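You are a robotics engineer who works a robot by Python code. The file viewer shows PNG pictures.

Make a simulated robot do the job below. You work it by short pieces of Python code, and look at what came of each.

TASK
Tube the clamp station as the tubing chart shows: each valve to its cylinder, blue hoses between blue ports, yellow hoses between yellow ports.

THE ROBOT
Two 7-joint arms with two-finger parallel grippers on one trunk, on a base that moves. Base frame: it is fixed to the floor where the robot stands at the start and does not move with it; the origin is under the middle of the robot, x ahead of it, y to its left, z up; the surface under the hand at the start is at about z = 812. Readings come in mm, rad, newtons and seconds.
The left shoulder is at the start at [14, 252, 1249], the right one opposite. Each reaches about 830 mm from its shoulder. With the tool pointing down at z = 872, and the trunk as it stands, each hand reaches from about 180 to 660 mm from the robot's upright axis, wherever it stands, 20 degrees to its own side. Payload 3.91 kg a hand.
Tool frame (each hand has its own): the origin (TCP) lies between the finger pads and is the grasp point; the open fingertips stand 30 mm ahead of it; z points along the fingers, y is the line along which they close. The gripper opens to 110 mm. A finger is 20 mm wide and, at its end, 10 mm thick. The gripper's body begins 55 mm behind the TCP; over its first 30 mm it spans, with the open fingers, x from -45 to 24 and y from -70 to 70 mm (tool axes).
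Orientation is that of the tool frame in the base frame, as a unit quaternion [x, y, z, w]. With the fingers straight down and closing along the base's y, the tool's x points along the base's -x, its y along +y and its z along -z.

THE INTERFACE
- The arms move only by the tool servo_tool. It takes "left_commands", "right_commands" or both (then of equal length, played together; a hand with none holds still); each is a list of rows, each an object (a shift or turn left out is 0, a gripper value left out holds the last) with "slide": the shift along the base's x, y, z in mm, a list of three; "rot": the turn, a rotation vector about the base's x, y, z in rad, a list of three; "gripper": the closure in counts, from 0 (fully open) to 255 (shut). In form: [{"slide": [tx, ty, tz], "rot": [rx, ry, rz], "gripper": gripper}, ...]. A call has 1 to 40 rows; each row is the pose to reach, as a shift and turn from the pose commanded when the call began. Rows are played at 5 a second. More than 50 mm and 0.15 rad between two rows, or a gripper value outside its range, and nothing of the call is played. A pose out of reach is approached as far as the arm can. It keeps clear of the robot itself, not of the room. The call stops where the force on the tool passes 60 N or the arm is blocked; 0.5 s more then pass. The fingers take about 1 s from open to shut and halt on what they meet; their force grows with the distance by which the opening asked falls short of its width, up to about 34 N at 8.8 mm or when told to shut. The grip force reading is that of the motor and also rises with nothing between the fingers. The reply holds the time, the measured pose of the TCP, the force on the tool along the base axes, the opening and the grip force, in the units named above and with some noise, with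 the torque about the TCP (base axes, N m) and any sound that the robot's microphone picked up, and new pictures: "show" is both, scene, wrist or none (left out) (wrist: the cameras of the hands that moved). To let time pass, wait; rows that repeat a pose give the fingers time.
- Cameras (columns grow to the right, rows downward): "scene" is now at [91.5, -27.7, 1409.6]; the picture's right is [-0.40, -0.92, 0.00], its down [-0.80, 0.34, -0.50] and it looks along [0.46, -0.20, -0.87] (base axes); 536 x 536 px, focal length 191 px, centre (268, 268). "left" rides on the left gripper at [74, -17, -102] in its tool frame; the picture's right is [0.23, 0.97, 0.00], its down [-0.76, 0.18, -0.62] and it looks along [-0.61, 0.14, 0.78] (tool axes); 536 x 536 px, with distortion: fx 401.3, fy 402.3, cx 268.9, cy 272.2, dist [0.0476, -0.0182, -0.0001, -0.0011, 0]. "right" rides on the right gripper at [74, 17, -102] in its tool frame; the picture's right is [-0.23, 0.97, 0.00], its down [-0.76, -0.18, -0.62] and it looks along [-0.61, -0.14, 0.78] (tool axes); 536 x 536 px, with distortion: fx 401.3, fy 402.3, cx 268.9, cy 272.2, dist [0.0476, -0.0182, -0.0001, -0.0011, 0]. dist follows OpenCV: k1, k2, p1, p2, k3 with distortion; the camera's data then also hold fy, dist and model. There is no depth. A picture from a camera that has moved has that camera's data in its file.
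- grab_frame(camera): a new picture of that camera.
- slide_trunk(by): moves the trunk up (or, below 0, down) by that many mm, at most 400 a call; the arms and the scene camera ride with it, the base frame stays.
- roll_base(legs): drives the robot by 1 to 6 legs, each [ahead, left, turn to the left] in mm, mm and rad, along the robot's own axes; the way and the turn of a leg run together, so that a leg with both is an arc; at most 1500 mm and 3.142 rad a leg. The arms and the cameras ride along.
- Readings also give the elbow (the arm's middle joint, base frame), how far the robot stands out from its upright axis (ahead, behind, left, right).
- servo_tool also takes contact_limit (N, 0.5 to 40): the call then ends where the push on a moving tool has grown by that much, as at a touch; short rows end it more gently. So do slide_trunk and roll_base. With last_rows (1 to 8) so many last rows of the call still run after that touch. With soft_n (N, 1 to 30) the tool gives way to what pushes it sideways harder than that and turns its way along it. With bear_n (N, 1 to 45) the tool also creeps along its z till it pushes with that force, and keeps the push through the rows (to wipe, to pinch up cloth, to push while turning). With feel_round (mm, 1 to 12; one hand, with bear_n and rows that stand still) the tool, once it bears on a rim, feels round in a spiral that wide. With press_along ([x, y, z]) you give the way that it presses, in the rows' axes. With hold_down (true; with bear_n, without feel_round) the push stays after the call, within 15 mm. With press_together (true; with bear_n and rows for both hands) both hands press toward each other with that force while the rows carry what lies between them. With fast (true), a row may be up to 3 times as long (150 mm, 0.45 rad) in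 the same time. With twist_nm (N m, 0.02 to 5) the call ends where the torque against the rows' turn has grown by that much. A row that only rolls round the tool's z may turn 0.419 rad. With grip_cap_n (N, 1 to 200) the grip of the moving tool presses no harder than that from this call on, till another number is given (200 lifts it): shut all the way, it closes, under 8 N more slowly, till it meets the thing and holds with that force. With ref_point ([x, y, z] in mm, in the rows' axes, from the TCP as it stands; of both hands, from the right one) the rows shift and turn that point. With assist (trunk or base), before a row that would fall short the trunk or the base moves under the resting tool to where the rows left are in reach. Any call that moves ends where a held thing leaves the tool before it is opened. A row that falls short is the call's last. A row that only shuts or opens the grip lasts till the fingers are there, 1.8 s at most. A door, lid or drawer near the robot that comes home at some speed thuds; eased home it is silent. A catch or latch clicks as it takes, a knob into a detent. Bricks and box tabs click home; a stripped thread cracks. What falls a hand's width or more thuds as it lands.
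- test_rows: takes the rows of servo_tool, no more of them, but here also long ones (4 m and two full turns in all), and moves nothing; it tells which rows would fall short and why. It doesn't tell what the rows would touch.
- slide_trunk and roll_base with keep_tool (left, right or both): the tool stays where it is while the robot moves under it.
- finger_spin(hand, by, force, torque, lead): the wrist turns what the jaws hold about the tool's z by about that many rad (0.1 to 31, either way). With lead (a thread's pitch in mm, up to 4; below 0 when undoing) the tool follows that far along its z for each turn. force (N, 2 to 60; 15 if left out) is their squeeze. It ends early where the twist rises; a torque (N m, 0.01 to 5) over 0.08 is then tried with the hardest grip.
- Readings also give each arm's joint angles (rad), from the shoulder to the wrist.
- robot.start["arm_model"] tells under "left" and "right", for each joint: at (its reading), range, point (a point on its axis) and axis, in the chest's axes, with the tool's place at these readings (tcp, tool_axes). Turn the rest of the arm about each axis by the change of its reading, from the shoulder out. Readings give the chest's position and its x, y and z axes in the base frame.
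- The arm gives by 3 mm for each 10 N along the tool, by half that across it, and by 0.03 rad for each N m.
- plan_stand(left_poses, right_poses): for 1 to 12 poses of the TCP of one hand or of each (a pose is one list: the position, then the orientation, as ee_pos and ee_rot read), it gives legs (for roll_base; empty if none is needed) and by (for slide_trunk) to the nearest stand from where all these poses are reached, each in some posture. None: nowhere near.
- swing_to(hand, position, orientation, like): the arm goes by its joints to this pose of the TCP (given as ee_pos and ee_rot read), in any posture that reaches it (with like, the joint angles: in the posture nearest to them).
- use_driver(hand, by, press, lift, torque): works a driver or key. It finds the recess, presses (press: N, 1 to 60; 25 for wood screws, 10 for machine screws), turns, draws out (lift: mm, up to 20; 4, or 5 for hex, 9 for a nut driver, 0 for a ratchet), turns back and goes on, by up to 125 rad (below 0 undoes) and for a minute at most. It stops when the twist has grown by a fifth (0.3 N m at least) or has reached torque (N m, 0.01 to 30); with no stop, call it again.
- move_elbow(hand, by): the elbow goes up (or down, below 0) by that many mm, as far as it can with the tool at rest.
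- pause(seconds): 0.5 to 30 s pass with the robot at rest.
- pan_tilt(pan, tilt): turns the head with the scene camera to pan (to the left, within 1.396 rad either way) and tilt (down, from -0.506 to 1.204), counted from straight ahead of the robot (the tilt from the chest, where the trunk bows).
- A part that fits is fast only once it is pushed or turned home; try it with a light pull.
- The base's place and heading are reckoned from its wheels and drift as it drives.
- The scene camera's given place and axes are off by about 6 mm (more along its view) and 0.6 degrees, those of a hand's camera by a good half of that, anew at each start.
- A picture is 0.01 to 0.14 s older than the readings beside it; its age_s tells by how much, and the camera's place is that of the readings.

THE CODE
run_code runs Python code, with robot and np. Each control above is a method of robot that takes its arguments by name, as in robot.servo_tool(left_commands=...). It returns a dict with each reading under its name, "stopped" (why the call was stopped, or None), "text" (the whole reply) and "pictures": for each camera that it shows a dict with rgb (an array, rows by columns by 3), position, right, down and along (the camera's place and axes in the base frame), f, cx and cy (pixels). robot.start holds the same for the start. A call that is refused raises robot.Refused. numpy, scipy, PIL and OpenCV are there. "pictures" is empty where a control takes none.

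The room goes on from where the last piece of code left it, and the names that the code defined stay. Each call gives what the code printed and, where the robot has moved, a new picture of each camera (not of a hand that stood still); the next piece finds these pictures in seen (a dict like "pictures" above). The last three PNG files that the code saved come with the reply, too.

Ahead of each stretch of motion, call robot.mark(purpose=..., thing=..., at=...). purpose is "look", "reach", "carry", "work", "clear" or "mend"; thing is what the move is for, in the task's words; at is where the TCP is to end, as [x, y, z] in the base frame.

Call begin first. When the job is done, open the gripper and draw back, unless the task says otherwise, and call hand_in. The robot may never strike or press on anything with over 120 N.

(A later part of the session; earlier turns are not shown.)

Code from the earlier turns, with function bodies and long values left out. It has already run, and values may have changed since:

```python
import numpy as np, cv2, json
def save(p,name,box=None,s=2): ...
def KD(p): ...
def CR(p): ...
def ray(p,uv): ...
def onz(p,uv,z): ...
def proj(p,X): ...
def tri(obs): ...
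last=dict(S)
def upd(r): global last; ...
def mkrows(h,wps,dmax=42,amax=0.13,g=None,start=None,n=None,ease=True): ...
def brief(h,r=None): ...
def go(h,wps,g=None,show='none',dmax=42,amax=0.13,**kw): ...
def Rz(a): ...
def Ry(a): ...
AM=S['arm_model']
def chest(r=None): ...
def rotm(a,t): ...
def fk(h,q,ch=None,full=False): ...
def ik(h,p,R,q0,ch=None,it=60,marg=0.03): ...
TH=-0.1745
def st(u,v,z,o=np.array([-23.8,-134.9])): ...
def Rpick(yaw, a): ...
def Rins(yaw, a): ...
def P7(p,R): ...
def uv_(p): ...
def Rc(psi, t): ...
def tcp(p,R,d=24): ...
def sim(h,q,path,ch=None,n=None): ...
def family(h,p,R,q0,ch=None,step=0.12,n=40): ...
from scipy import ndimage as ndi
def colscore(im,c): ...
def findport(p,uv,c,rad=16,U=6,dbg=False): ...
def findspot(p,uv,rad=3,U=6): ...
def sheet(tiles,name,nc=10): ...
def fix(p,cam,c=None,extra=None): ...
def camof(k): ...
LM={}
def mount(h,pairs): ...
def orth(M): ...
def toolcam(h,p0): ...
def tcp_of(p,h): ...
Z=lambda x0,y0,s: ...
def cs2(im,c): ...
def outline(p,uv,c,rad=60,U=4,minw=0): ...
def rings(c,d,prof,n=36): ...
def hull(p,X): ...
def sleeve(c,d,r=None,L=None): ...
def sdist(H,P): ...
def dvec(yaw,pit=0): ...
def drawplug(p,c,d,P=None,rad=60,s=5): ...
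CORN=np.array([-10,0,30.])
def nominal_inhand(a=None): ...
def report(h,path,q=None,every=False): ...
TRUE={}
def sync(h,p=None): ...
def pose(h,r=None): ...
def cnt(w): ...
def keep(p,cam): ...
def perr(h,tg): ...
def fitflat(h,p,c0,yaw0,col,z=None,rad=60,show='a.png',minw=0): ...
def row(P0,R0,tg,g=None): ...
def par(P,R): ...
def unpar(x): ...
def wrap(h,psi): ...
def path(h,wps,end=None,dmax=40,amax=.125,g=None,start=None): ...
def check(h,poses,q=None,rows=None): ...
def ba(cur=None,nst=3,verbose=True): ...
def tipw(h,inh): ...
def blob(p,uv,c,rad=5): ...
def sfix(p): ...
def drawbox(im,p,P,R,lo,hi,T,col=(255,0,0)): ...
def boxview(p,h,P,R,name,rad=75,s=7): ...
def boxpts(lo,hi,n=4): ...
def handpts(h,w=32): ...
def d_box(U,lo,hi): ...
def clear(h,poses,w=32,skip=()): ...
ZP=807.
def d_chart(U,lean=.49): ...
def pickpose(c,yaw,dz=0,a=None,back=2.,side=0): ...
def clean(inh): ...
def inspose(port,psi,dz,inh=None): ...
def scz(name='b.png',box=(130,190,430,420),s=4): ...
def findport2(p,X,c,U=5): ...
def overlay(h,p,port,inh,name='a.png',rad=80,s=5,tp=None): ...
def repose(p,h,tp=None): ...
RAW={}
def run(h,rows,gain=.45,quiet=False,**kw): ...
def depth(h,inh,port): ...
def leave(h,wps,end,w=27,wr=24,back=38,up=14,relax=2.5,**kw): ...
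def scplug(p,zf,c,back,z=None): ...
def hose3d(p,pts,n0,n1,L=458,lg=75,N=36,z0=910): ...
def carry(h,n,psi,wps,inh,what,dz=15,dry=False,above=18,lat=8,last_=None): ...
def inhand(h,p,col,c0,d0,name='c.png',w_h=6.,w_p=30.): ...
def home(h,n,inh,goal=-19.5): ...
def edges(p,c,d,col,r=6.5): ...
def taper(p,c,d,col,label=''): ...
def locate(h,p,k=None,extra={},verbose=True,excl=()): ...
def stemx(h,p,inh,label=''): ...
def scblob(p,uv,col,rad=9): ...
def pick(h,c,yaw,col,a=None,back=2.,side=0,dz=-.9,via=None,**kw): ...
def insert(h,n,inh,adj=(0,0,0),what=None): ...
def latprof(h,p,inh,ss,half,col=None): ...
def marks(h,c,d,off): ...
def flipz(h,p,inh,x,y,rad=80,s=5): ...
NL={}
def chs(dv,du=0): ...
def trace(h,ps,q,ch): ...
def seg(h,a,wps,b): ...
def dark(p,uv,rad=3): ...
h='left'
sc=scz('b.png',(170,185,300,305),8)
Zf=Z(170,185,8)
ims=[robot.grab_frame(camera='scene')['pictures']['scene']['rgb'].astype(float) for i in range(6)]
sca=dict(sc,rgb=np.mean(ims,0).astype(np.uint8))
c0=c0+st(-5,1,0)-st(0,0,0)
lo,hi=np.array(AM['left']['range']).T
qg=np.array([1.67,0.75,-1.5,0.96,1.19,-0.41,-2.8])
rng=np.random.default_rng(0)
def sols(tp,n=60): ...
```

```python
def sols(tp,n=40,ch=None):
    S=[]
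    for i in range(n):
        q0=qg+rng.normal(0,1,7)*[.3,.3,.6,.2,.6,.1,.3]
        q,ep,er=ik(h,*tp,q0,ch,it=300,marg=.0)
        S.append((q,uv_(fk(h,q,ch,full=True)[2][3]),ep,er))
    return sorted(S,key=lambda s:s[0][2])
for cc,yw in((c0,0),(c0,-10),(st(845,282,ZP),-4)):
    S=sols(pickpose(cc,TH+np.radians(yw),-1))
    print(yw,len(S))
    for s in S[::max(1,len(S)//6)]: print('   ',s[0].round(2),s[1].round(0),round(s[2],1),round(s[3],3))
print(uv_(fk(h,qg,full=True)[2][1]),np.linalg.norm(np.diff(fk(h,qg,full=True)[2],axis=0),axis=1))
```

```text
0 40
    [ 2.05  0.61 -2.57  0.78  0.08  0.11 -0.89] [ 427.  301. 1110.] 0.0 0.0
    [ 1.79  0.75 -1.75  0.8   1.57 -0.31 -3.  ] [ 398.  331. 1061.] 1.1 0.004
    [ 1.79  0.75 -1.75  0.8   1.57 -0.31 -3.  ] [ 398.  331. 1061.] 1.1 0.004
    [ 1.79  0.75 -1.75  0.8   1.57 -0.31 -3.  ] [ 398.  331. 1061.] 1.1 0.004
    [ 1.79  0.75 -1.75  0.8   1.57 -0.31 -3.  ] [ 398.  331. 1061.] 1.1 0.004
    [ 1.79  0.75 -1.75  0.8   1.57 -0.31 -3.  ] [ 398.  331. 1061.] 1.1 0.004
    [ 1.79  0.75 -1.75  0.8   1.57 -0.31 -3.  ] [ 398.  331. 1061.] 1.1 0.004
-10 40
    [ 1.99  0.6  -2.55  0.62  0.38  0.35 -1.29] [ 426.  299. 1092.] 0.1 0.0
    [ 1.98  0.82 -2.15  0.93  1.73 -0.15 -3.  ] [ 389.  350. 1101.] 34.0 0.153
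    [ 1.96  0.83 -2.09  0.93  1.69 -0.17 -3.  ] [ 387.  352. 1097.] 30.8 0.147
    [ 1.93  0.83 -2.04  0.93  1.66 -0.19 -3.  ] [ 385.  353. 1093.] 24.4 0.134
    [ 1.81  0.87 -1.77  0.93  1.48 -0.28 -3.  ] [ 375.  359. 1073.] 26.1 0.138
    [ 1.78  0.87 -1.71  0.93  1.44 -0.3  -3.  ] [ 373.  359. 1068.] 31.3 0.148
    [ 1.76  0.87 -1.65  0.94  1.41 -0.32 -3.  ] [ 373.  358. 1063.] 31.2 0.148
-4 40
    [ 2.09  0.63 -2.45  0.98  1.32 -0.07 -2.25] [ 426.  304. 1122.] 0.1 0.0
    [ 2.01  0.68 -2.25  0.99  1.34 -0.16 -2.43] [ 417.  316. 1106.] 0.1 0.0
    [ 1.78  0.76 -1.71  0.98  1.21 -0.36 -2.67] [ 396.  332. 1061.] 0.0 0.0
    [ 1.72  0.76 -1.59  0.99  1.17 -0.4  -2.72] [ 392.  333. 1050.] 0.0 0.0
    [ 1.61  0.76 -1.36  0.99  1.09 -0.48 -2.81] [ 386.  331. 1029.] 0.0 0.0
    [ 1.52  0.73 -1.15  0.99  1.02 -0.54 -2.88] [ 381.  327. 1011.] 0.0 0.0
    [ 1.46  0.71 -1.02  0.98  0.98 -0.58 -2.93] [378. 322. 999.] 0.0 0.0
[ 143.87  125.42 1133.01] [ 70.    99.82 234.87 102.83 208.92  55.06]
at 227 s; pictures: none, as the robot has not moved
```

```python
for cc,yw,a in((c0,5,50),(c0,10,50),(c0,5,42),(c0,0,38),(c0,15,45),(st(800,312,ZP),40,45)):
    t2=pickpose(cc,TH+np.radians(yw),4,a=a)
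    rows,ps=leave(h,[[580,320,950,70,-15],[720,335,915,25,25]],t2,w=22,wr=24,relax=3.5);print(yw,a,end=' ');check(h,ps,rows=rows)
```

```text
5 50 check n 21 q [ 1.73  0.76 -1.58  0.84  1.2  -0.41 -2.7 ] elb widest [ 175.  458. 1127.] minz 1051 marg j7 0.30 err 0.0 wrist umax 686 dq 0.21 every row is in reach
10 50 check n 21 q [ 1.73  0.75 -1.59  0.87  1.   -0.46 -2.44] elb widest [ 175.  458. 1127.] minz 1052 marg j6 0.32 err 0.1 wrist umax 688 dq 0.20 every row is in reach
5 42 check n 21 q [ 1.74  0.68 -1.5   0.68  1.4  -0.59 -2.98] elb widest [ 175.  458. 1127.] minz 1053 marg j7 0.02 err 0.0 wrist umax 709 dq 0.24 every row is in reach
0 38 check n 21 q [ 1.84  0.7  -1.73  0.74  1.57 -0.59 -3.  ] elb widest [ 175.  458. 1127.] minz 1074 marg j7 0.00 err 14.0 wrist umax 707 dq 0.26 left hand would fall short: row 22, 23 (row 22: joint 7 at its end (1 is at the shoulder); short by 12.0 mm and 0.035 rad; another posture of the arm reaches the last pose; with assist the robot looks for a place from which the rows are in reach)
15 45 check n 21 q [ 1.76  0.69 -1.58  0.8   1.06 -0.59 -2.45] elb widest [ 175.  458. 1127.] minz 1056 marg j6 0.32 err 0.1 wrist umax 704 dq 0.20 every row is in reach
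40 45 check n 21 q [ 1.79  0.7  -1.66  1.13  0.67 -1.06 -1.64] elb widest [ 174.  458. 1127.] minz 1063 marg j6 0.31 err 0.1 wrist umax 685 dq 0.18 every row is in reach
at 227 s; pictures: scene
```

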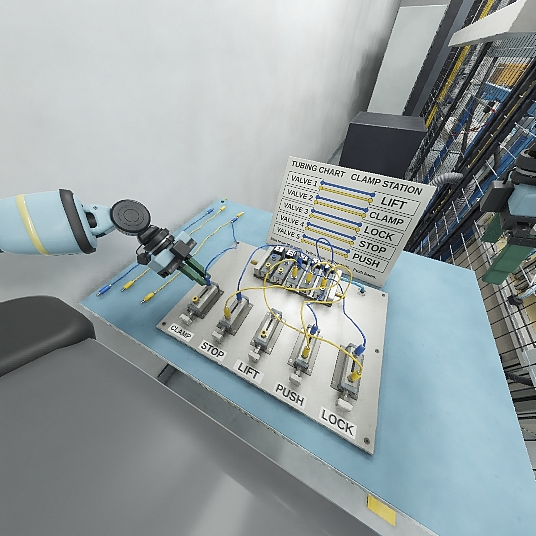

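```python
yh=TH+np.radians(5)
tg=pickpose(c0,yh,26,side=-3)
rows,ps=leave(h,[[580,320,950,70,-15],[720,340,915,25,25]],tg,w=28,wr=24,relax=3.7)
check(h,ps,rows=rows)
robot.mark(purpose='reach',thing='second blue hose, far end',at=pickpose(c0,yh,0)[0].tolist())
r,p=run(h,rows)
c,yaw=fitflat(h,repose(p,h),c0,TH+np.radians(-12),'B',rad=45)
```

```text
check n 21 q [ 1.76  0.79 -1.57  0.91  1.16 -0.46 -2.66] elb widest [ 175.  458. 1127.] minz 1062 marg j6 0.32 err 0.1 wrist umax 687 dq 0.21 every row is in reach
t 232.4 tcp [831.1 346.9 852.9] dev [-0.   1.9 -0.7] F [0.0, -0.6, 0.4] w 28.2 gf 0.1 q [ 1.75  0.78 -1.56  0.89  1.19 -0.45 -2.7 ] elb [ 393.  335. 1061.] heard None stop None
plug [851.37 347.57 807.  ] yaw -7.3 res 0.15 n 200
at 232 s; pictures: scene, left, a.png
```

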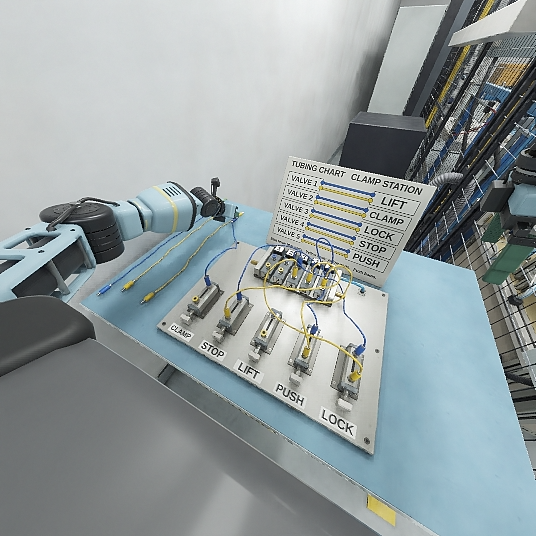

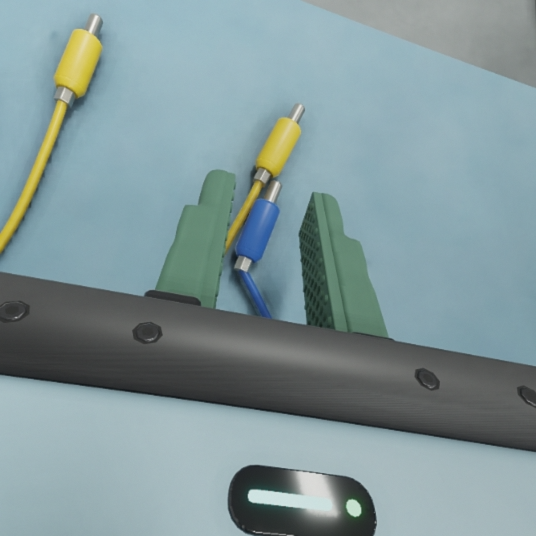

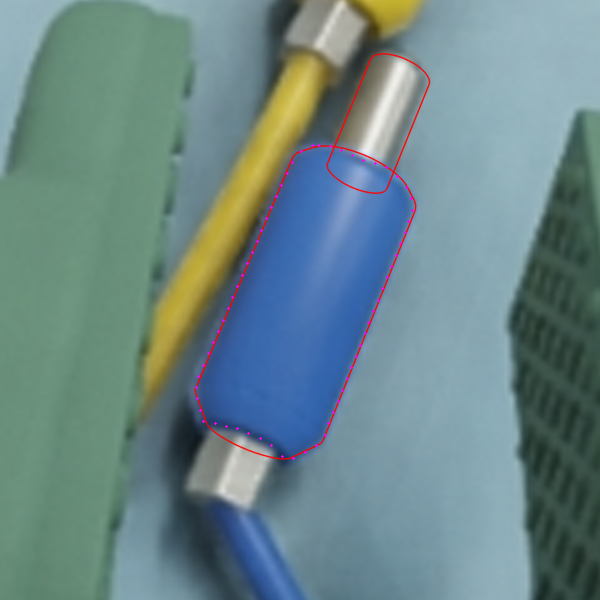

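```python
A=pickpose(c,yh,8.5,back=4,side=-4);B=pickpose(c,yh,8.5,back=4,side=-26)
rows,ps=path(h,[],end=A,dmax=14,amax=.07)
P0,R0=pose(h)
rows+=[row(P0,R0,(A[0]+(B[0]-A[0])*f,A[1])) for f in(.15,.45,.8,1)]
robot.mark(purpose='work',thing='nudge the blue plug clear of the yellow hose',at=B[0].tolist())
r,p=run(h,rows)
c,yaw=fitflat(h,repose(p,h),c-19*dvec(yh+np.pi/2),yaw,'B',rad=50)
```

```text
t 234.2 tcp [834.5 320.7 836.3] dev [1.4 0.6 0.1] F [1.7, 1.3, 1.4] w 28.4 gf 0.0 q [ 1.73  0.75 -1.56  0.91  1.04 -0.45 -2.55] elb [ 394.  329. 1050.] heard None stop None
plug [849.67 328.82 807.  ] yaw -29.4 res 0.12 n 137
at 234 s; pictures: scene, left, a.png
```

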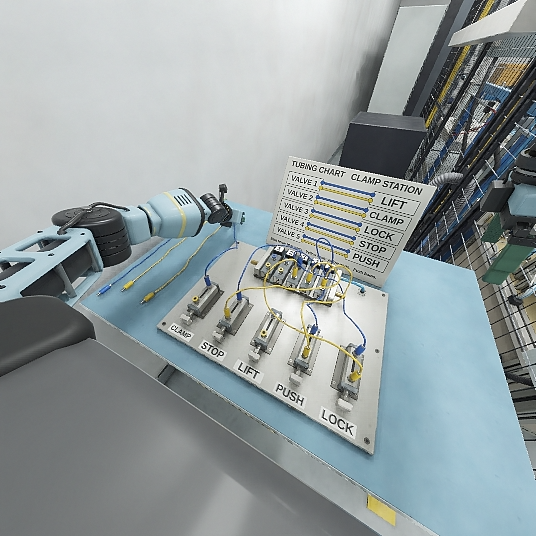

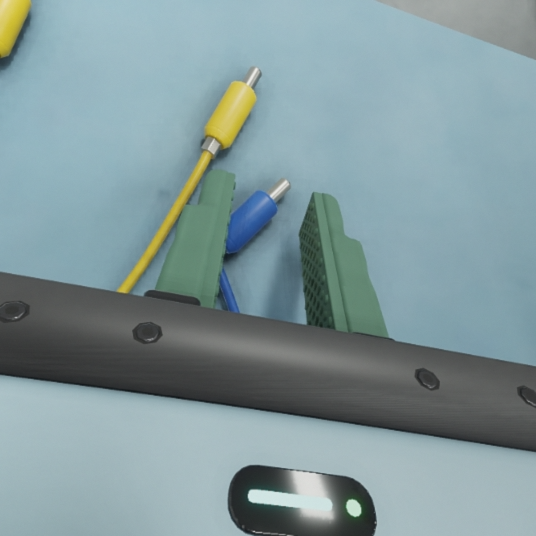

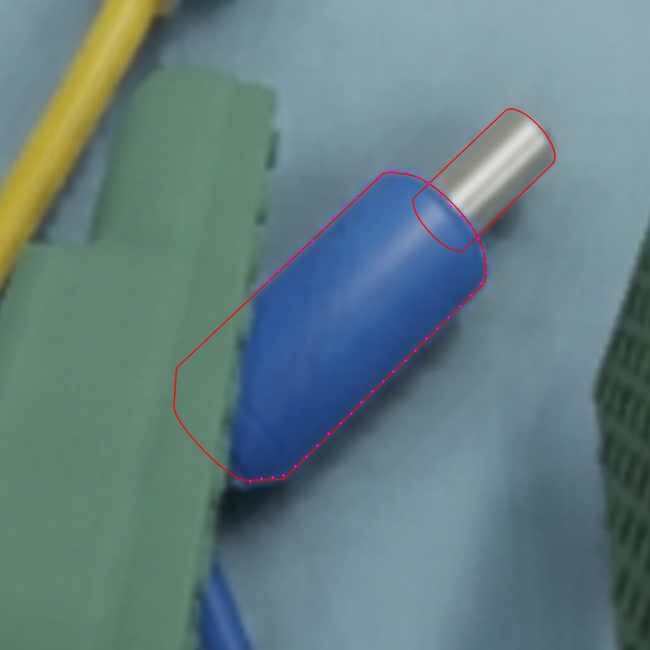

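```python
pf=fix(repose(p,h),h);print([uv_(onz(pf,np.array(u,float),804)).round(1) for u in((200,170),(165,225),(125,290))])
for yw in(-2,-5,-8):
    t2=pickpose(c,TH+np.radians(yw),-.9,back=1,side=-.5)
    rows,ps=path(h,[par(*t2)+[0,0,9,0,0]],end=t2,dmax=18,amax=.07);print(yw,end=' ');check(h,ps,rows=rows)
```

```text
[array([866.8, 352.5, 804. ]), array([839.7, 359.3, 804. ]), array([810.4, 366.1, 804. ])]
-2 check n 4 q [ 1.73  0.75 -1.61  0.83  1.46 -0.36 -3.  ] elb widest [ 393.  333. 1052.] minz 1049 marg j7 0.00 err 0.1 wrist umax 688 dq 0.20 every row is in reach
-5 check n 5 q [ 1.82  0.77 -1.81  0.88  1.57 -0.29 -3.  ] elb widest [ 395.  336. 1070.] minz 1052 marg j7 0.00 err 6.5 wrist umax 688 dq 0.29 left hand would fall short: row 4, 5 (row 4: joint 7 at its end (1 is at the shoulder); short by 5.0 mm and 0.035 rad; another posture of the arm reaches the last pose; with assist the robot looks for a place from which the rows are in reach)
-8 check n 5 q [ 1.84  0.79 -1.86  0.92  1.58 -0.26 -3.  ] elb widest [ 392.  341. 1076.] minz 1052 marg j7 0.00 err 13.1 wrist umax 688 dq 0.24 left hand would fall short: row 4, 5 (row 4: joint 7 at its end (1 is at the shoulder); short by 6.0 mm and 0.087 rad; another posture of the arm reaches the last pose; with assist the robot looks for a place from which the rows are in reach)
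at 234 s; pictures: scene
```

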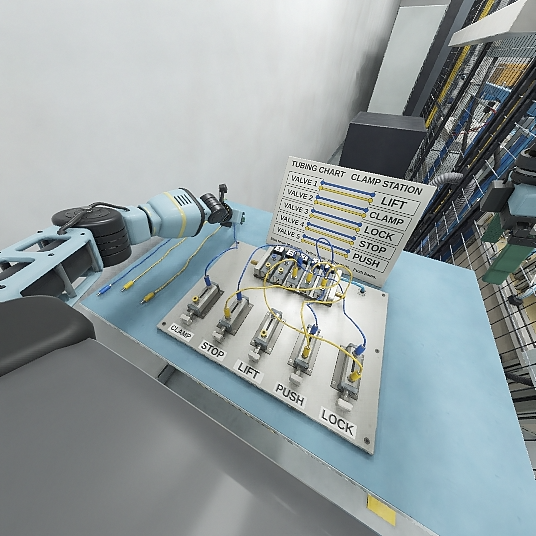

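```python
yh=TH+np.radians(0.5)
t2=pickpose(c,yh,-.3,back=.5,side=-.3)
rows,ps=path(h,[par(*t2)+[0,0,8,0,0]],end=t2,dmax=14,amax=.07)
rows+=[dict(rows[-1],gripper=cnt(w_)) for w_ in(22,18,14.5)]
robot.mark(purpose='reach',thing='second blue hose, far end',at=t2[0].tolist())
r,p=run(h,rows)
c,yaw=fitflat(h,repose(p,h),c,yh-.1,'B',rad=50)
```

```text
t 236.3 tcp [832.7 329.1 826.6] dev [ 0.2  0.7 -0.7] F [0.2, -0.4, 0.7] w 14.2 gf 0.4 q [ 1.72  0.73 -1.58  0.82  1.33 -0.38 -2.87] elb [ 395.  325. 1051.] heard None stop None
plug [857.31 327.98 807.  ] yaw -9.7 res 0.24 n 160
at 236 s; pictures: scene, left, a.png
```

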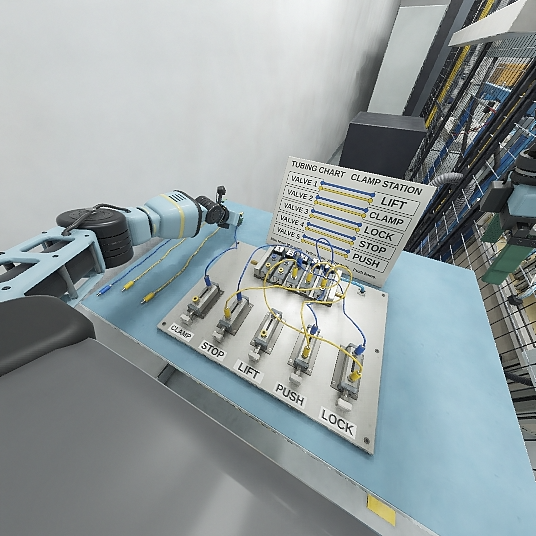

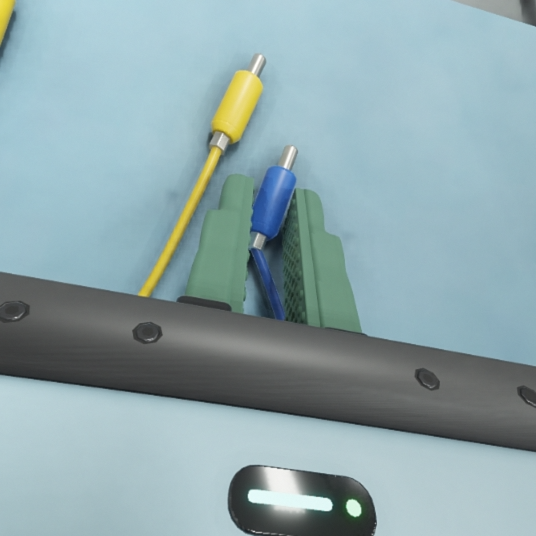

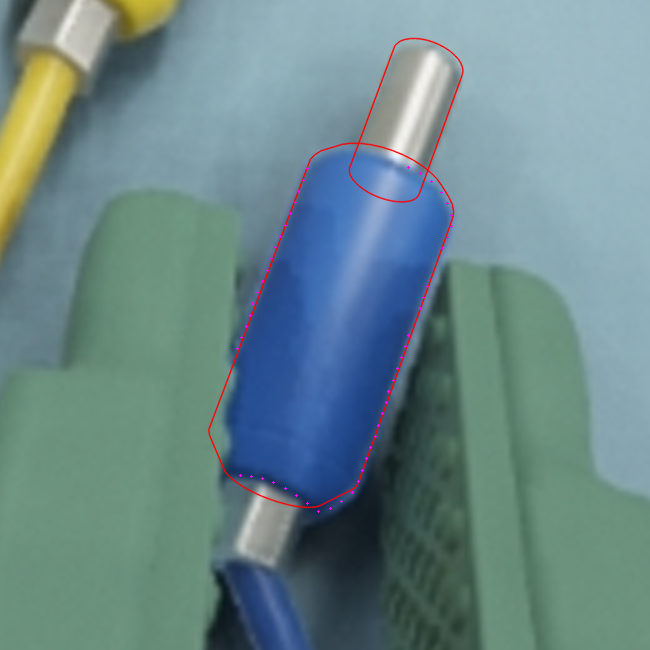

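```python
yh=TH+np.radians(1.5)
t2=pickpose(c,yh,-.6,back=1.5,side=0.3);P0,R0=pose(h)
rows=[{'slide':[0,0,.5],'gripper':cnt(17.6)}]+[row(P0,R0,(P0+(t2[0]-P0)*.6+[0,0,.6],t2[1]),cnt(17.6)),row(P0,R0,t2,cnt(17.6)),row(P0,R0,t2,255)]
check(h,[t2],rows=rows)
r,p=run(h,rows)
P,R=pose(h);cz=(P+R.apply(CORN))[2];czr=(RAW[h][0]+RAW[h][1].apply(CORN))[2];print(cz,czr)
d0=R.inv().apply(dvec(yh));n0=np.cross([0,1,0],d0)
INH=clean(inhand(h,p,'B',CORN+d0*2+n0*6.4,d0))
```

```text
check n 1 q [ 1.72  0.72 -1.59  0.8   1.32 -0.38 -2.85] elb widest [ 402.  320. 1049.] minz 1049 marg j7 0.16 err 0.0 wrist umax 694 dq 0.00 every row is in reach
t 237.9 tcp [840.8 330.1 827.6] dev [2.  2.  0.5] F [-0.2, 0.8, -0.2] w 11.4 gf 33.7 q [ 1.72  0.7  -1.58  0.77  1.34 -0.39 -2.88] elb [ 399.  315. 1046.] heard None stop None
800.3348264693428 800.6276903613195
inhand [-4.21  0.   26.94] [0.64 0.   0.77] dx -0.6 res 0.15 n 48
at 238 s; pictures: scene, left, c.png
```

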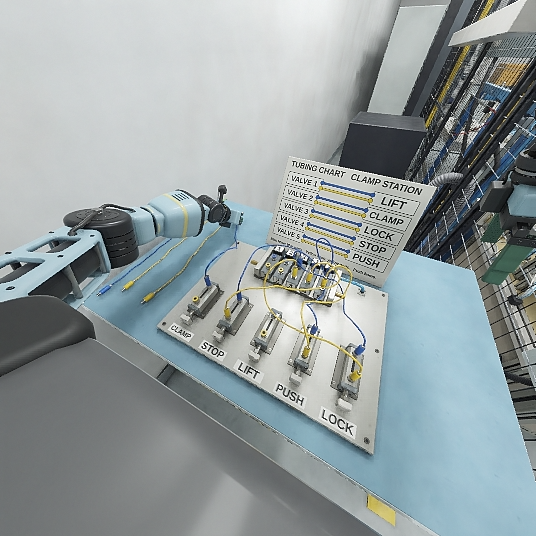

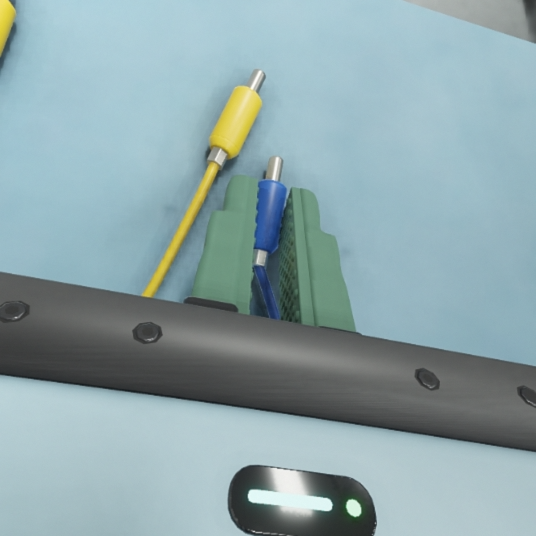

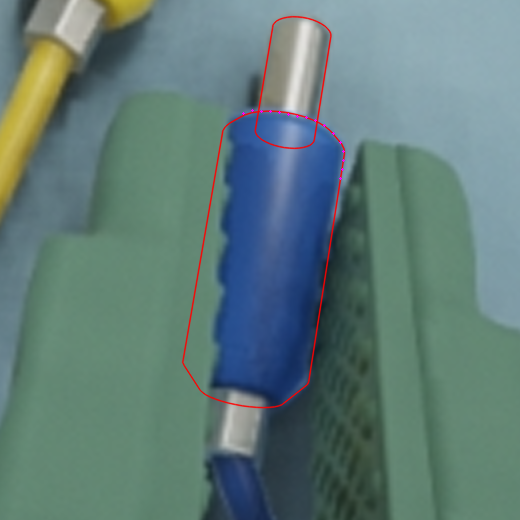

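```python
x=par(*pose(h))
wps=[x+[-16,-4,45,5,-6],[745,255,950,50,5],[672,140,975,90,-32]]
p=carry(h,'V2B',98,wps,INH,'blue hose to VALVE 2',last_=[(-2,48,28),(0,18,8)])
```

```text
check n 22 q [ 1.78  0.8  -1.36  1.48  1.92 -1.1  -0.9 ] elb widest [ 373.  366. 1101.] minz 1064 marg j7 0.28 err 0.0 wrist umax 736 dq 0.19 every row is in reach
clear {'fing-solen': 11, 'fing-valves': 13, 'fing-V2Y': 16, 'fing-V1B': 20, 'fing-V1Y': 24, 'fing-V3B': 25}
t 242.8 tcp [667.9  56.  926.8] dev [ 0.  -1.4  0.5] F [0.2, -0.3, 0.5] w 11.4 gf 33.6 q [ 1.78  0.79 -1.36  1.47  1.92 -1.09 -0.91] elb [ 390.  337. 1077.] heard None stop None
seen {'V2B': 0.0} shift [-0.29 -0.36  0.59]
tip-port [-0.31 -1.02 15.86] axis [ 0. -0. -1.]
at 243 s; pictures: scene, left, a.png
```

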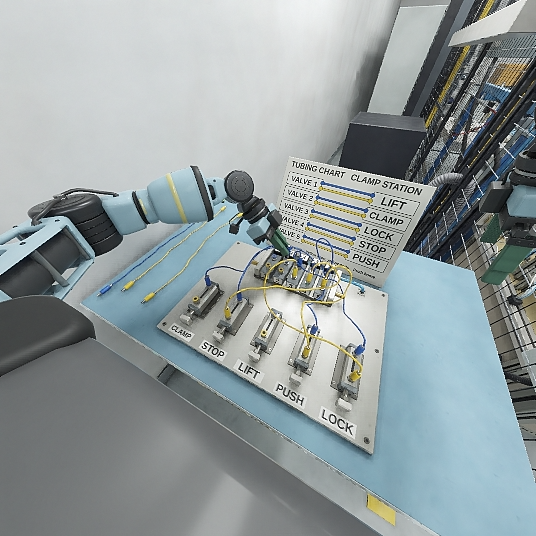

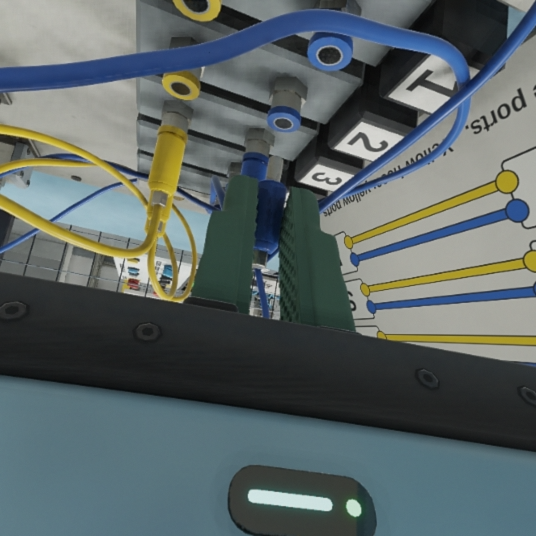

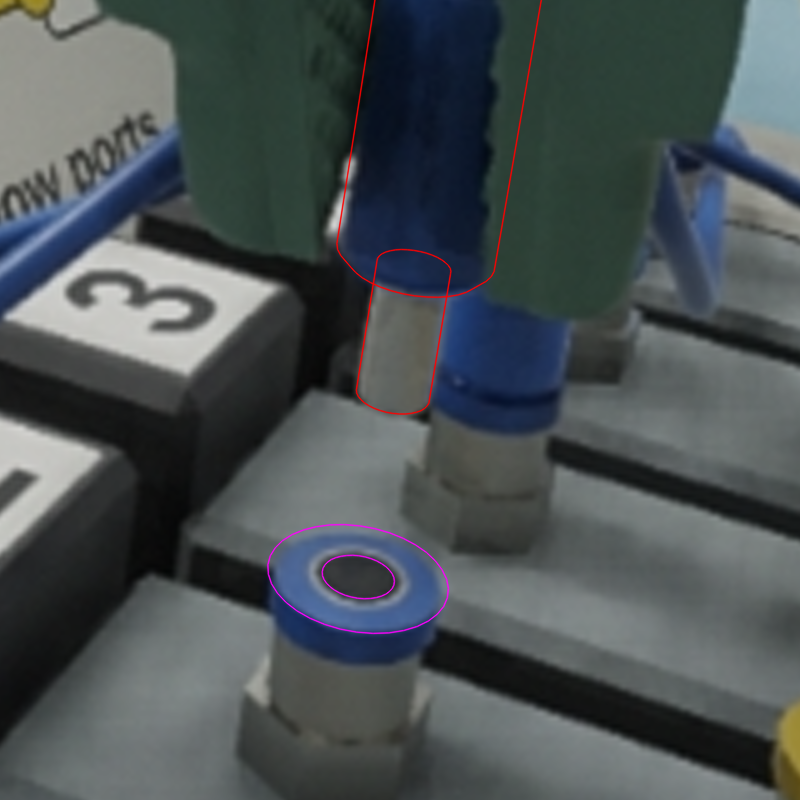

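```python
def hole(p,uv,rad=16,U=5):
    x0,y0=int(uv[0])-rad,int(uv[1])-rad
    pa=cv2.resize(np.ascontiguousarray(p['rgb'][y0:y0+2*rad,x0:x0+2*rad]),None,fx=U,fy=U,interpolation=cv2.INTER_CUBIC).astype(float)
    g=pa.max(2);c=g[int((uv[1]-y0+.5)*U),int((uv[0]-x0+.5)*U)]
    lab,n=ndi.label(g<c+28);m=ndi.binary_fill_holes(lab==lab[int((uv[1]-y0+.5)*U),int((uv[0]-x0+.5)*U)])
    cy,cx=ndi.center_of_mass(m);return np.array([x0+(cx+.5)/U-.5,y0+(cy+.5)/U-.5]),m.sum()/U/U
pf=fix(repose(p,h),h);ex={}
for n in('V1B','V2Y','V2B'):
    u,a=hole(p,proj(pf,LM[n]));print(n,u,proj(pf,LM[n]),a,cv2.contourArea(proj(pf,rings(LM[n],np.array([0,0,1.]),[(0,3.1)])).astype(np.float32)));ex[n]=u
TRUE[h],D=locate(h,repose(p,h),extra=ex);print(tipw(h,INH)-LM['V2B'])
```

```text
V1B [328.98  54.96] [329.11  55.33] 274.64 235.64481468405575
V2Y [180.04  88.16] [180.66  88.02] 152.6 130.003094939515
V2B [282.72 123.02] [282.83 123.18] 113.47999999999999 102.54537769767921
seen {'V2B': 0.1, 'V1B': 0.0, 'V2Y': 0.2} shift [ 0.08 -0.39 -0.24]
[-0.2  -1.41 15.61]
at 243 s; pictures: none, as the robot has not moved
```

```python
ok,p=insert(h,'V2B',INH,adj=st(.35,.2,0)-st(0,0,0),what='push blue hose home into VALVE 2')
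overlay(h,p,LM['V2B'],INH,tp=RAW[h]);sc=scz('b.png',(80,180,340,360),4)
```

```text
t 244.5 tcp [668.4  57.3 906.3] dev [ 0.4 -0.4  1.6] F [-0.4, 0.4, 3.9] w 11.4 gf 34.5 q [ 1.74  0.79 -1.36  1.45  1.92 -1.07 -0.95] elb [ 387.  340. 1066.] heard None stop None
   depth [ 0.81 -0.41 -4.84]
t 245.8 tcp [666.7  58.3 900.2] dev [-1.2  0.9  8.4] F [-0.5, 1.9, 14.4] w 11.4 gf 33.9 q [ 1.72  0.79 -1.35  1.44  1.92 -1.06 -0.97] elb [ 388.  339. 1061.] heard snap stop None
   depth [ -0.61   0.35 -10.74]
t 246.4 tcp [668.5  57.7 899.6] dev [ 0.5 -0.  -3.7] F [1.7, -3.7, -5.1] w 11.4 gf 34.3 q [ 1.73  0.79 -1.35  1.45  1.9  -1.07 -0.95] elb [ 385.  337. 1061.] heard None stop None
   depth [  0.86   0.17 -11.68]
tip-port [  0.86   0.17 -11.68] axis [ 0.  0. -1.]
at 246 s; pictures: scene, left, a.png, b.png
```

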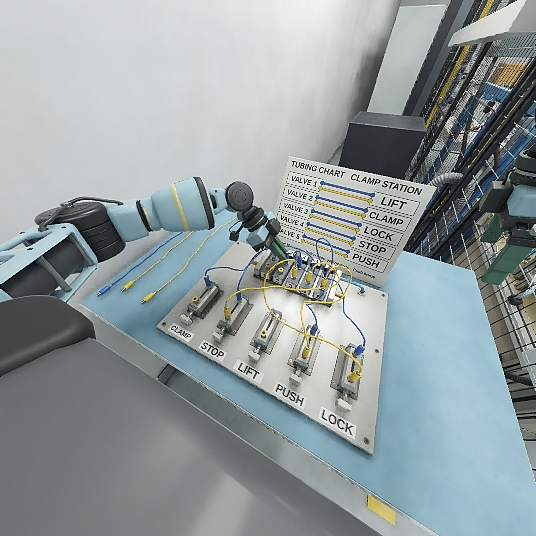

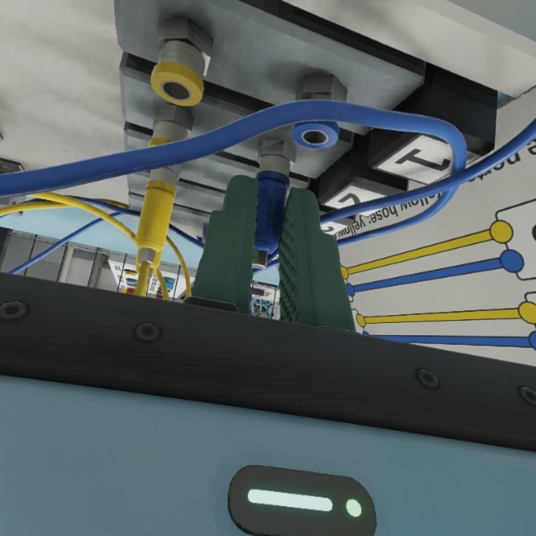

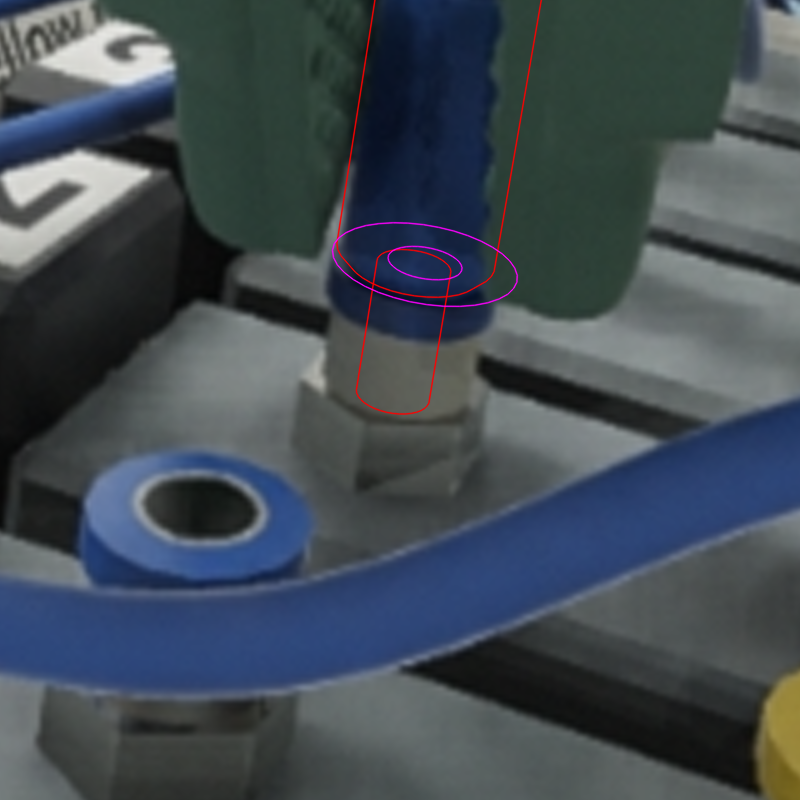

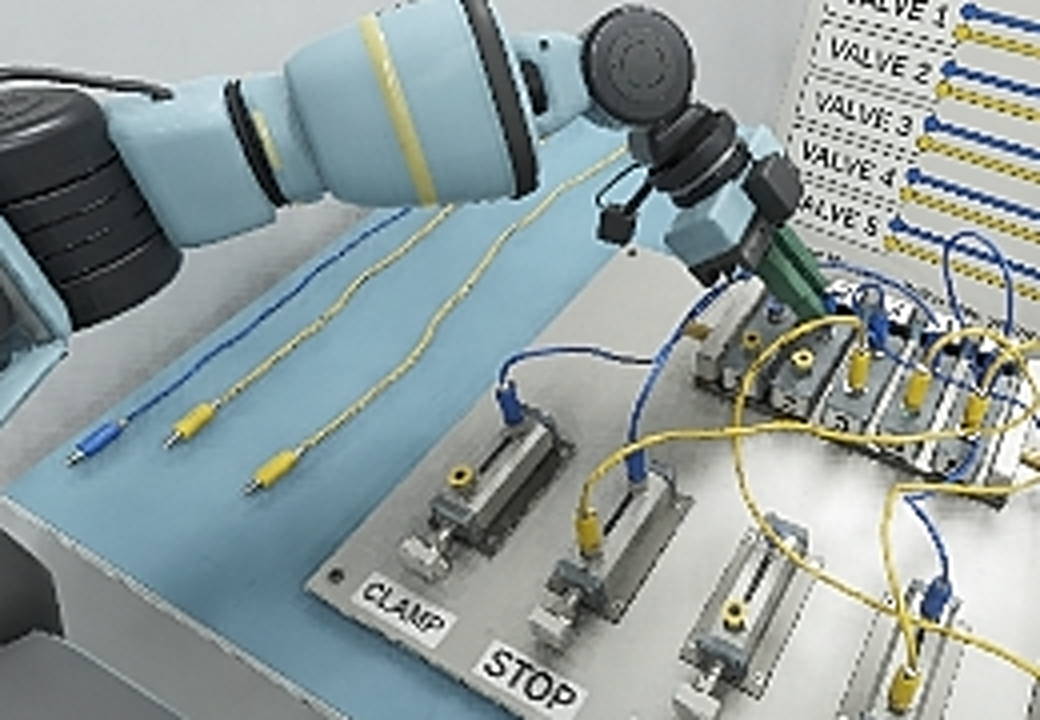

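```python
c0,yaw0=NL['y2']
tg=pickpose(c0,yaw0,24)
rows,ps=leave(h,[[630,180,990,110,-22],[510,305,935,150,18]],tg,w=25,wr=22,back=45,up=52,relax=3.6)
check(h,ps,rows=rows);clear(h,ps[1:],25)
robot.mark(purpose='reach',thing='yellow hose, near end',at=pickpose(c0,yaw0,0)[0].tolist())
r,p=run(h,rows);print(last['stands out'])
c,yaw=fitflat(h,repose(p,h),c0,yaw0,'Y',rad=45)
sc=scz('b.png',(80,180,380,400),4)
```

```text
check n 20 q [ 1.85  1.17 -1.8   1.54  1.73 -2.01  0.27] elb widest [ 293.  423. 1127.] minz 1071 marg j6 0.00 err 0.0 wrist umax 650 dq 0.11 every row is in reach
clear {'fing-V2B': 34, 'fing-V1B': 49, 'fing-V1Y': 49, 'motor-table': 51, 'fing-solen': 53, 'fing-valves': 59}
t 251.3 tcp [423.9 355.3 851.6] dev [-0.4 -0.2 -0.1] F [0.0, -0.4, 0.5] w 25.4 gf 0.0 q [ 1.9   1.16 -1.86  1.54  1.74 -1.99  0.27] elb [ 303.  419. 1101.] heard None stop None
[653.0, 293.0, 613.0, 433.0]
plug [406.98 358.78 807.  ] yaw 172.0 res 0.27 n 215
at 251 s; pictures: scene, left, a.png, b.png
```

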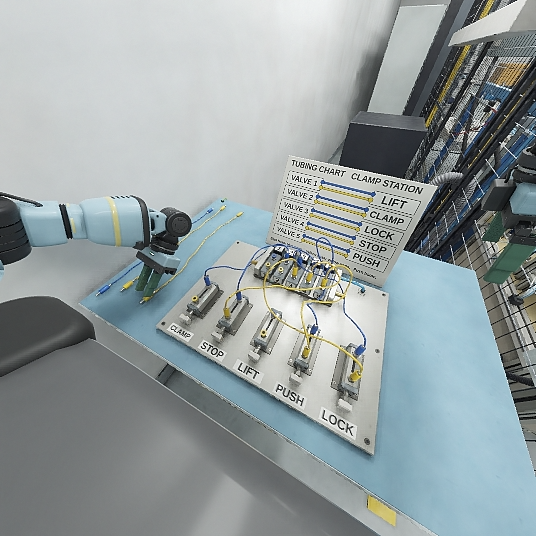

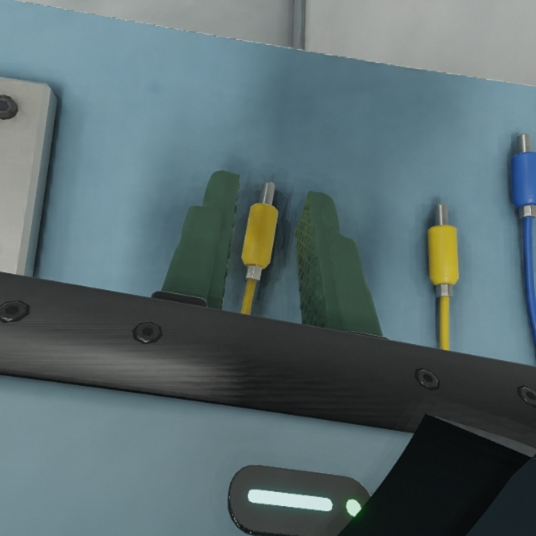

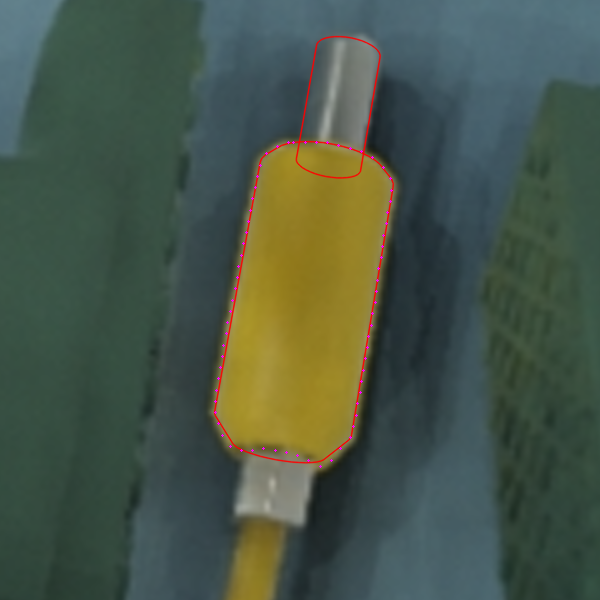

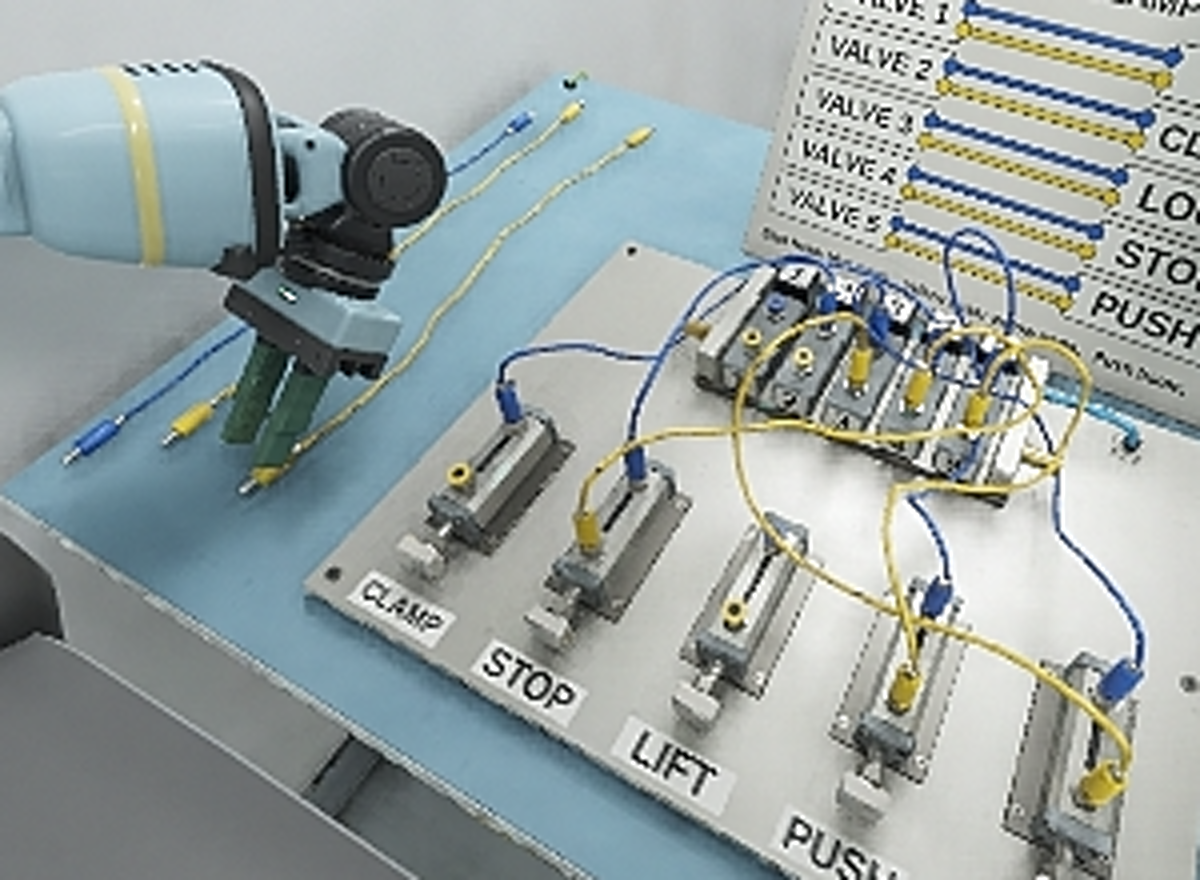

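```python
pp=repose(p,h)
NL['y1']=fitflat(h,pp,onz(fix(pp,h),np.array([443,255.]),ZP),TH+np.radians(185),'Y',rad=45,show=None)
INH,p=pick(h,c,yaw,'Y')
x=par(*pose(h))
wps=[x+[0,-6,52,-4,-15],[405,275,945,135,-8]]
carry(h,'CLAMPY',100,wps,INH,'yellow hose to CLAMP',last_=[(-8,14,26)],dry=True)
```

```text
plug [409.95 449.17 807.  ] yaw 179.4 res 0.26 n 207
t 252.7 tcp [424.6 357.2 827.3] dev [-0.5  1.1  0.6] F [0.2, 0.6, 3.7] w 11.5 gf 34.2 q [ 1.85  1.13 -1.86  1.49  1.72 -1.95  0.24] elb [ 306.  411. 1092.] heard None stop None
   corner z 799.8 read 800.4 height 6.5
inhand [-3.57  0.   27.55] [0.64 0.   0.77] dx 0.3 res 0.39 n 54
check n 19 q [ 2.18  1.68 -1.9   2.18  2.07 -1.02 -1.11] elb widest [ 142.  460. 1131.] minz 1100 marg j6 0.07 err 0.0 wrist umax 560 dq 0.16 every row is in reach
clear {'fing-cyl4': 18, 'fing-CLAMPB': 24, 'fing-plate': 56, 'body-CLAMPB': 66, 'motor-CLAMPB': 70, 'fing-cyl3': 78}
at 253 s; pictures: scene, left, c.png
```

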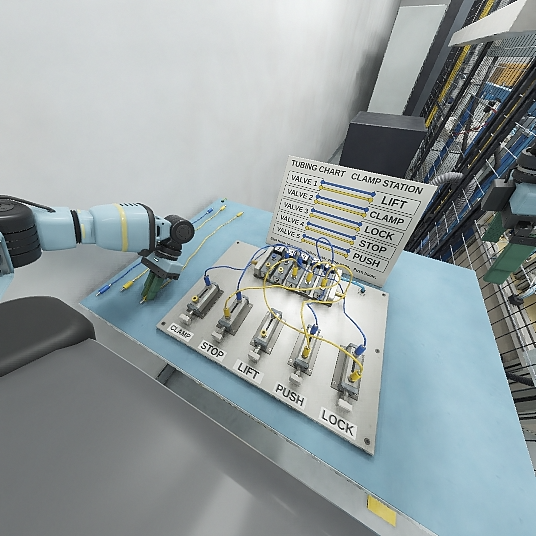

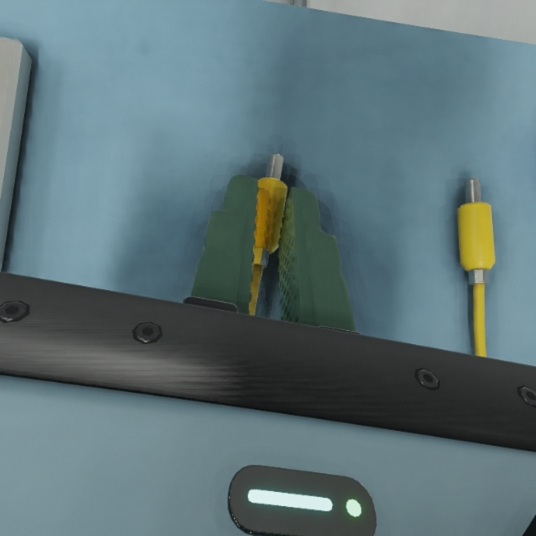

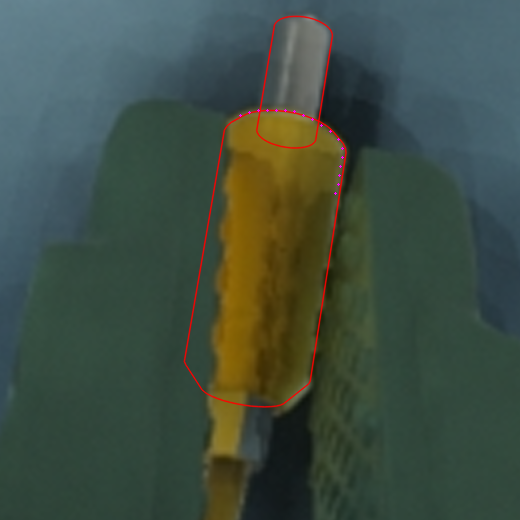

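```python
p=carry(h,'CLAMPY',100,wps,INH,'yellow hose to CLAMP',last_=[(-8,14,26)]);print(last['stands out'])
```

```text
check n 19 q [ 2.18  1.68 -1.9   2.18  2.07 -1.02 -1.11] elb widest [ 142.  460. 1131.] minz 1100 marg j6 0.07 err 0.0 wrist umax 560 dq 0.16 every row is in reach
clear {'fing-cyl4': 18, 'fing-CLAMPB': 24, 'fing-plate': 56, 'body-CLAMPB': 66, 'motor-CLAMPB': 70, 'fing-cyl3': 78}
t 257.0 tcp [437.2 218.6 922.1] dev [ 0.9  1.7 -1.1] F [0.8, 0.1, -0.3] w 11.4 gf 33.7 q [ 2.09  1.68 -1.82  2.17  2.08 -1.01 -1.12] elb [ 137.  461. 1122.] heard None stop None
seen {'CLAMPY': 0.1, 'V1Y': 0.1} shift [-0.33 -0.32 -0.59]
tip-port [ 0.04  0.39 13.93] axis [-0. -0. -1.]
[653.0, 294.0, 652.0, 432.0]
at 257 s; pictures: scene, left, a.png
```

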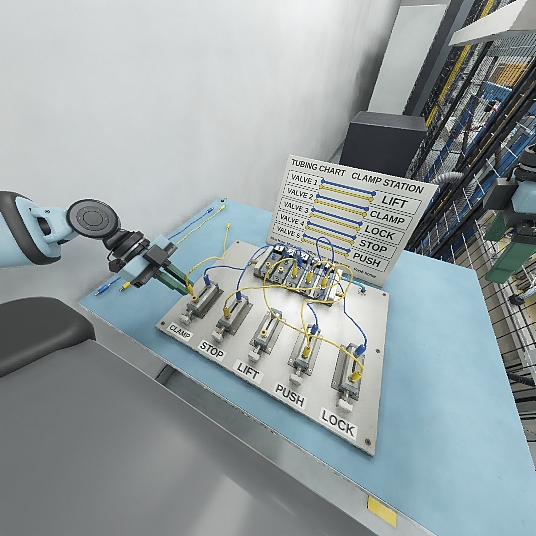

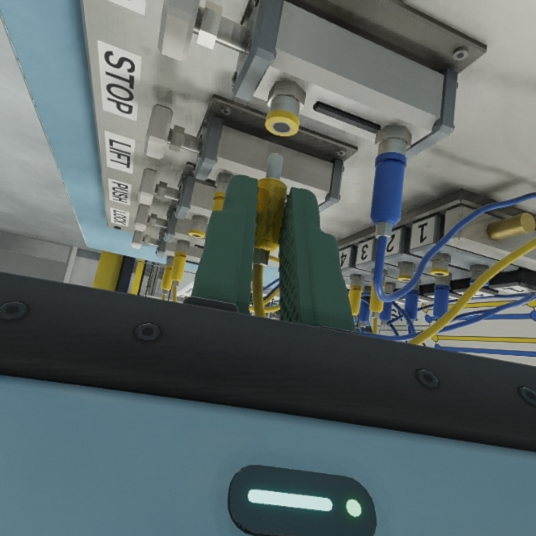

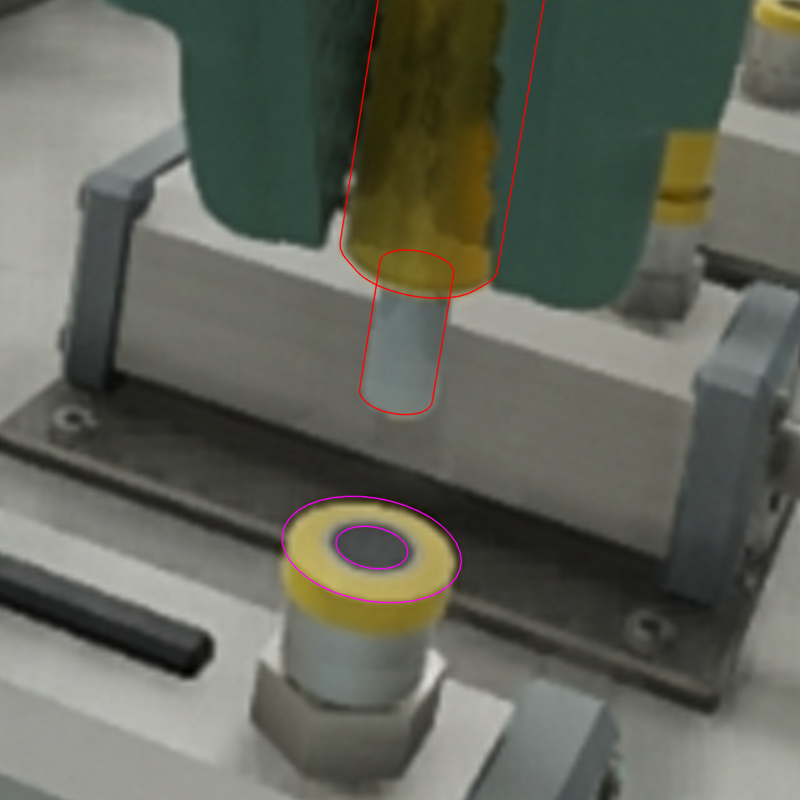

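```python
ok,p=insert(h,'CLAMPY',INH,adj=st(.2,.1,0)-st(0,0,0),what='push yellow hose home into CLAMP')
overlay(h,p,LM['CLAMPY'],INH,tp=RAW[h]);sc=scz('b.png',(170,185,300,305),8)
```

```text
t 258.5 tcp [436.3 217.3 903.6] dev [-0.4  0.5  1.8] F [0.0, 0.2, 4.4] w 11.4 gf 33.8 q [ 2.06  1.67 -1.85  2.16  2.07 -0.96 -1.16] elb [ 141.  460. 1121.] heard None stop None
   depth [-0.1   0.31 -4.55]
t 259.7 tcp [437.6 216.3 896.7] dev [ 0.7 -0.7  7.9] F [-1.4, 0.9, 15.2] w 11.4 gf 34.3 q [ 2.04  1.66 -1.86  2.15  2.08 -0.94 -1.19] elb [ 145.  459. 1122.] heard snap stop None
   depth [  1.08  -1.15 -11.37]
t 260.4 tcp [436.8 217.6 898.1] dev [ 0.2  0.7 -2.2] F [3.5, -2.5, -10.4] w 11.4 gf 34.3 q [ 2.04  1.66 -1.85  2.16  2.05 -0.95 -1.15] elb [ 145.  460. 1120.] heard None stop None
   depth [  0.46   0.96 -10.3 ]
tip-port [  0.46   0.96 -10.3 ] axis [-0.  0. -1.]
at 260 s; pictures: scene, left, a.png, b.png
```

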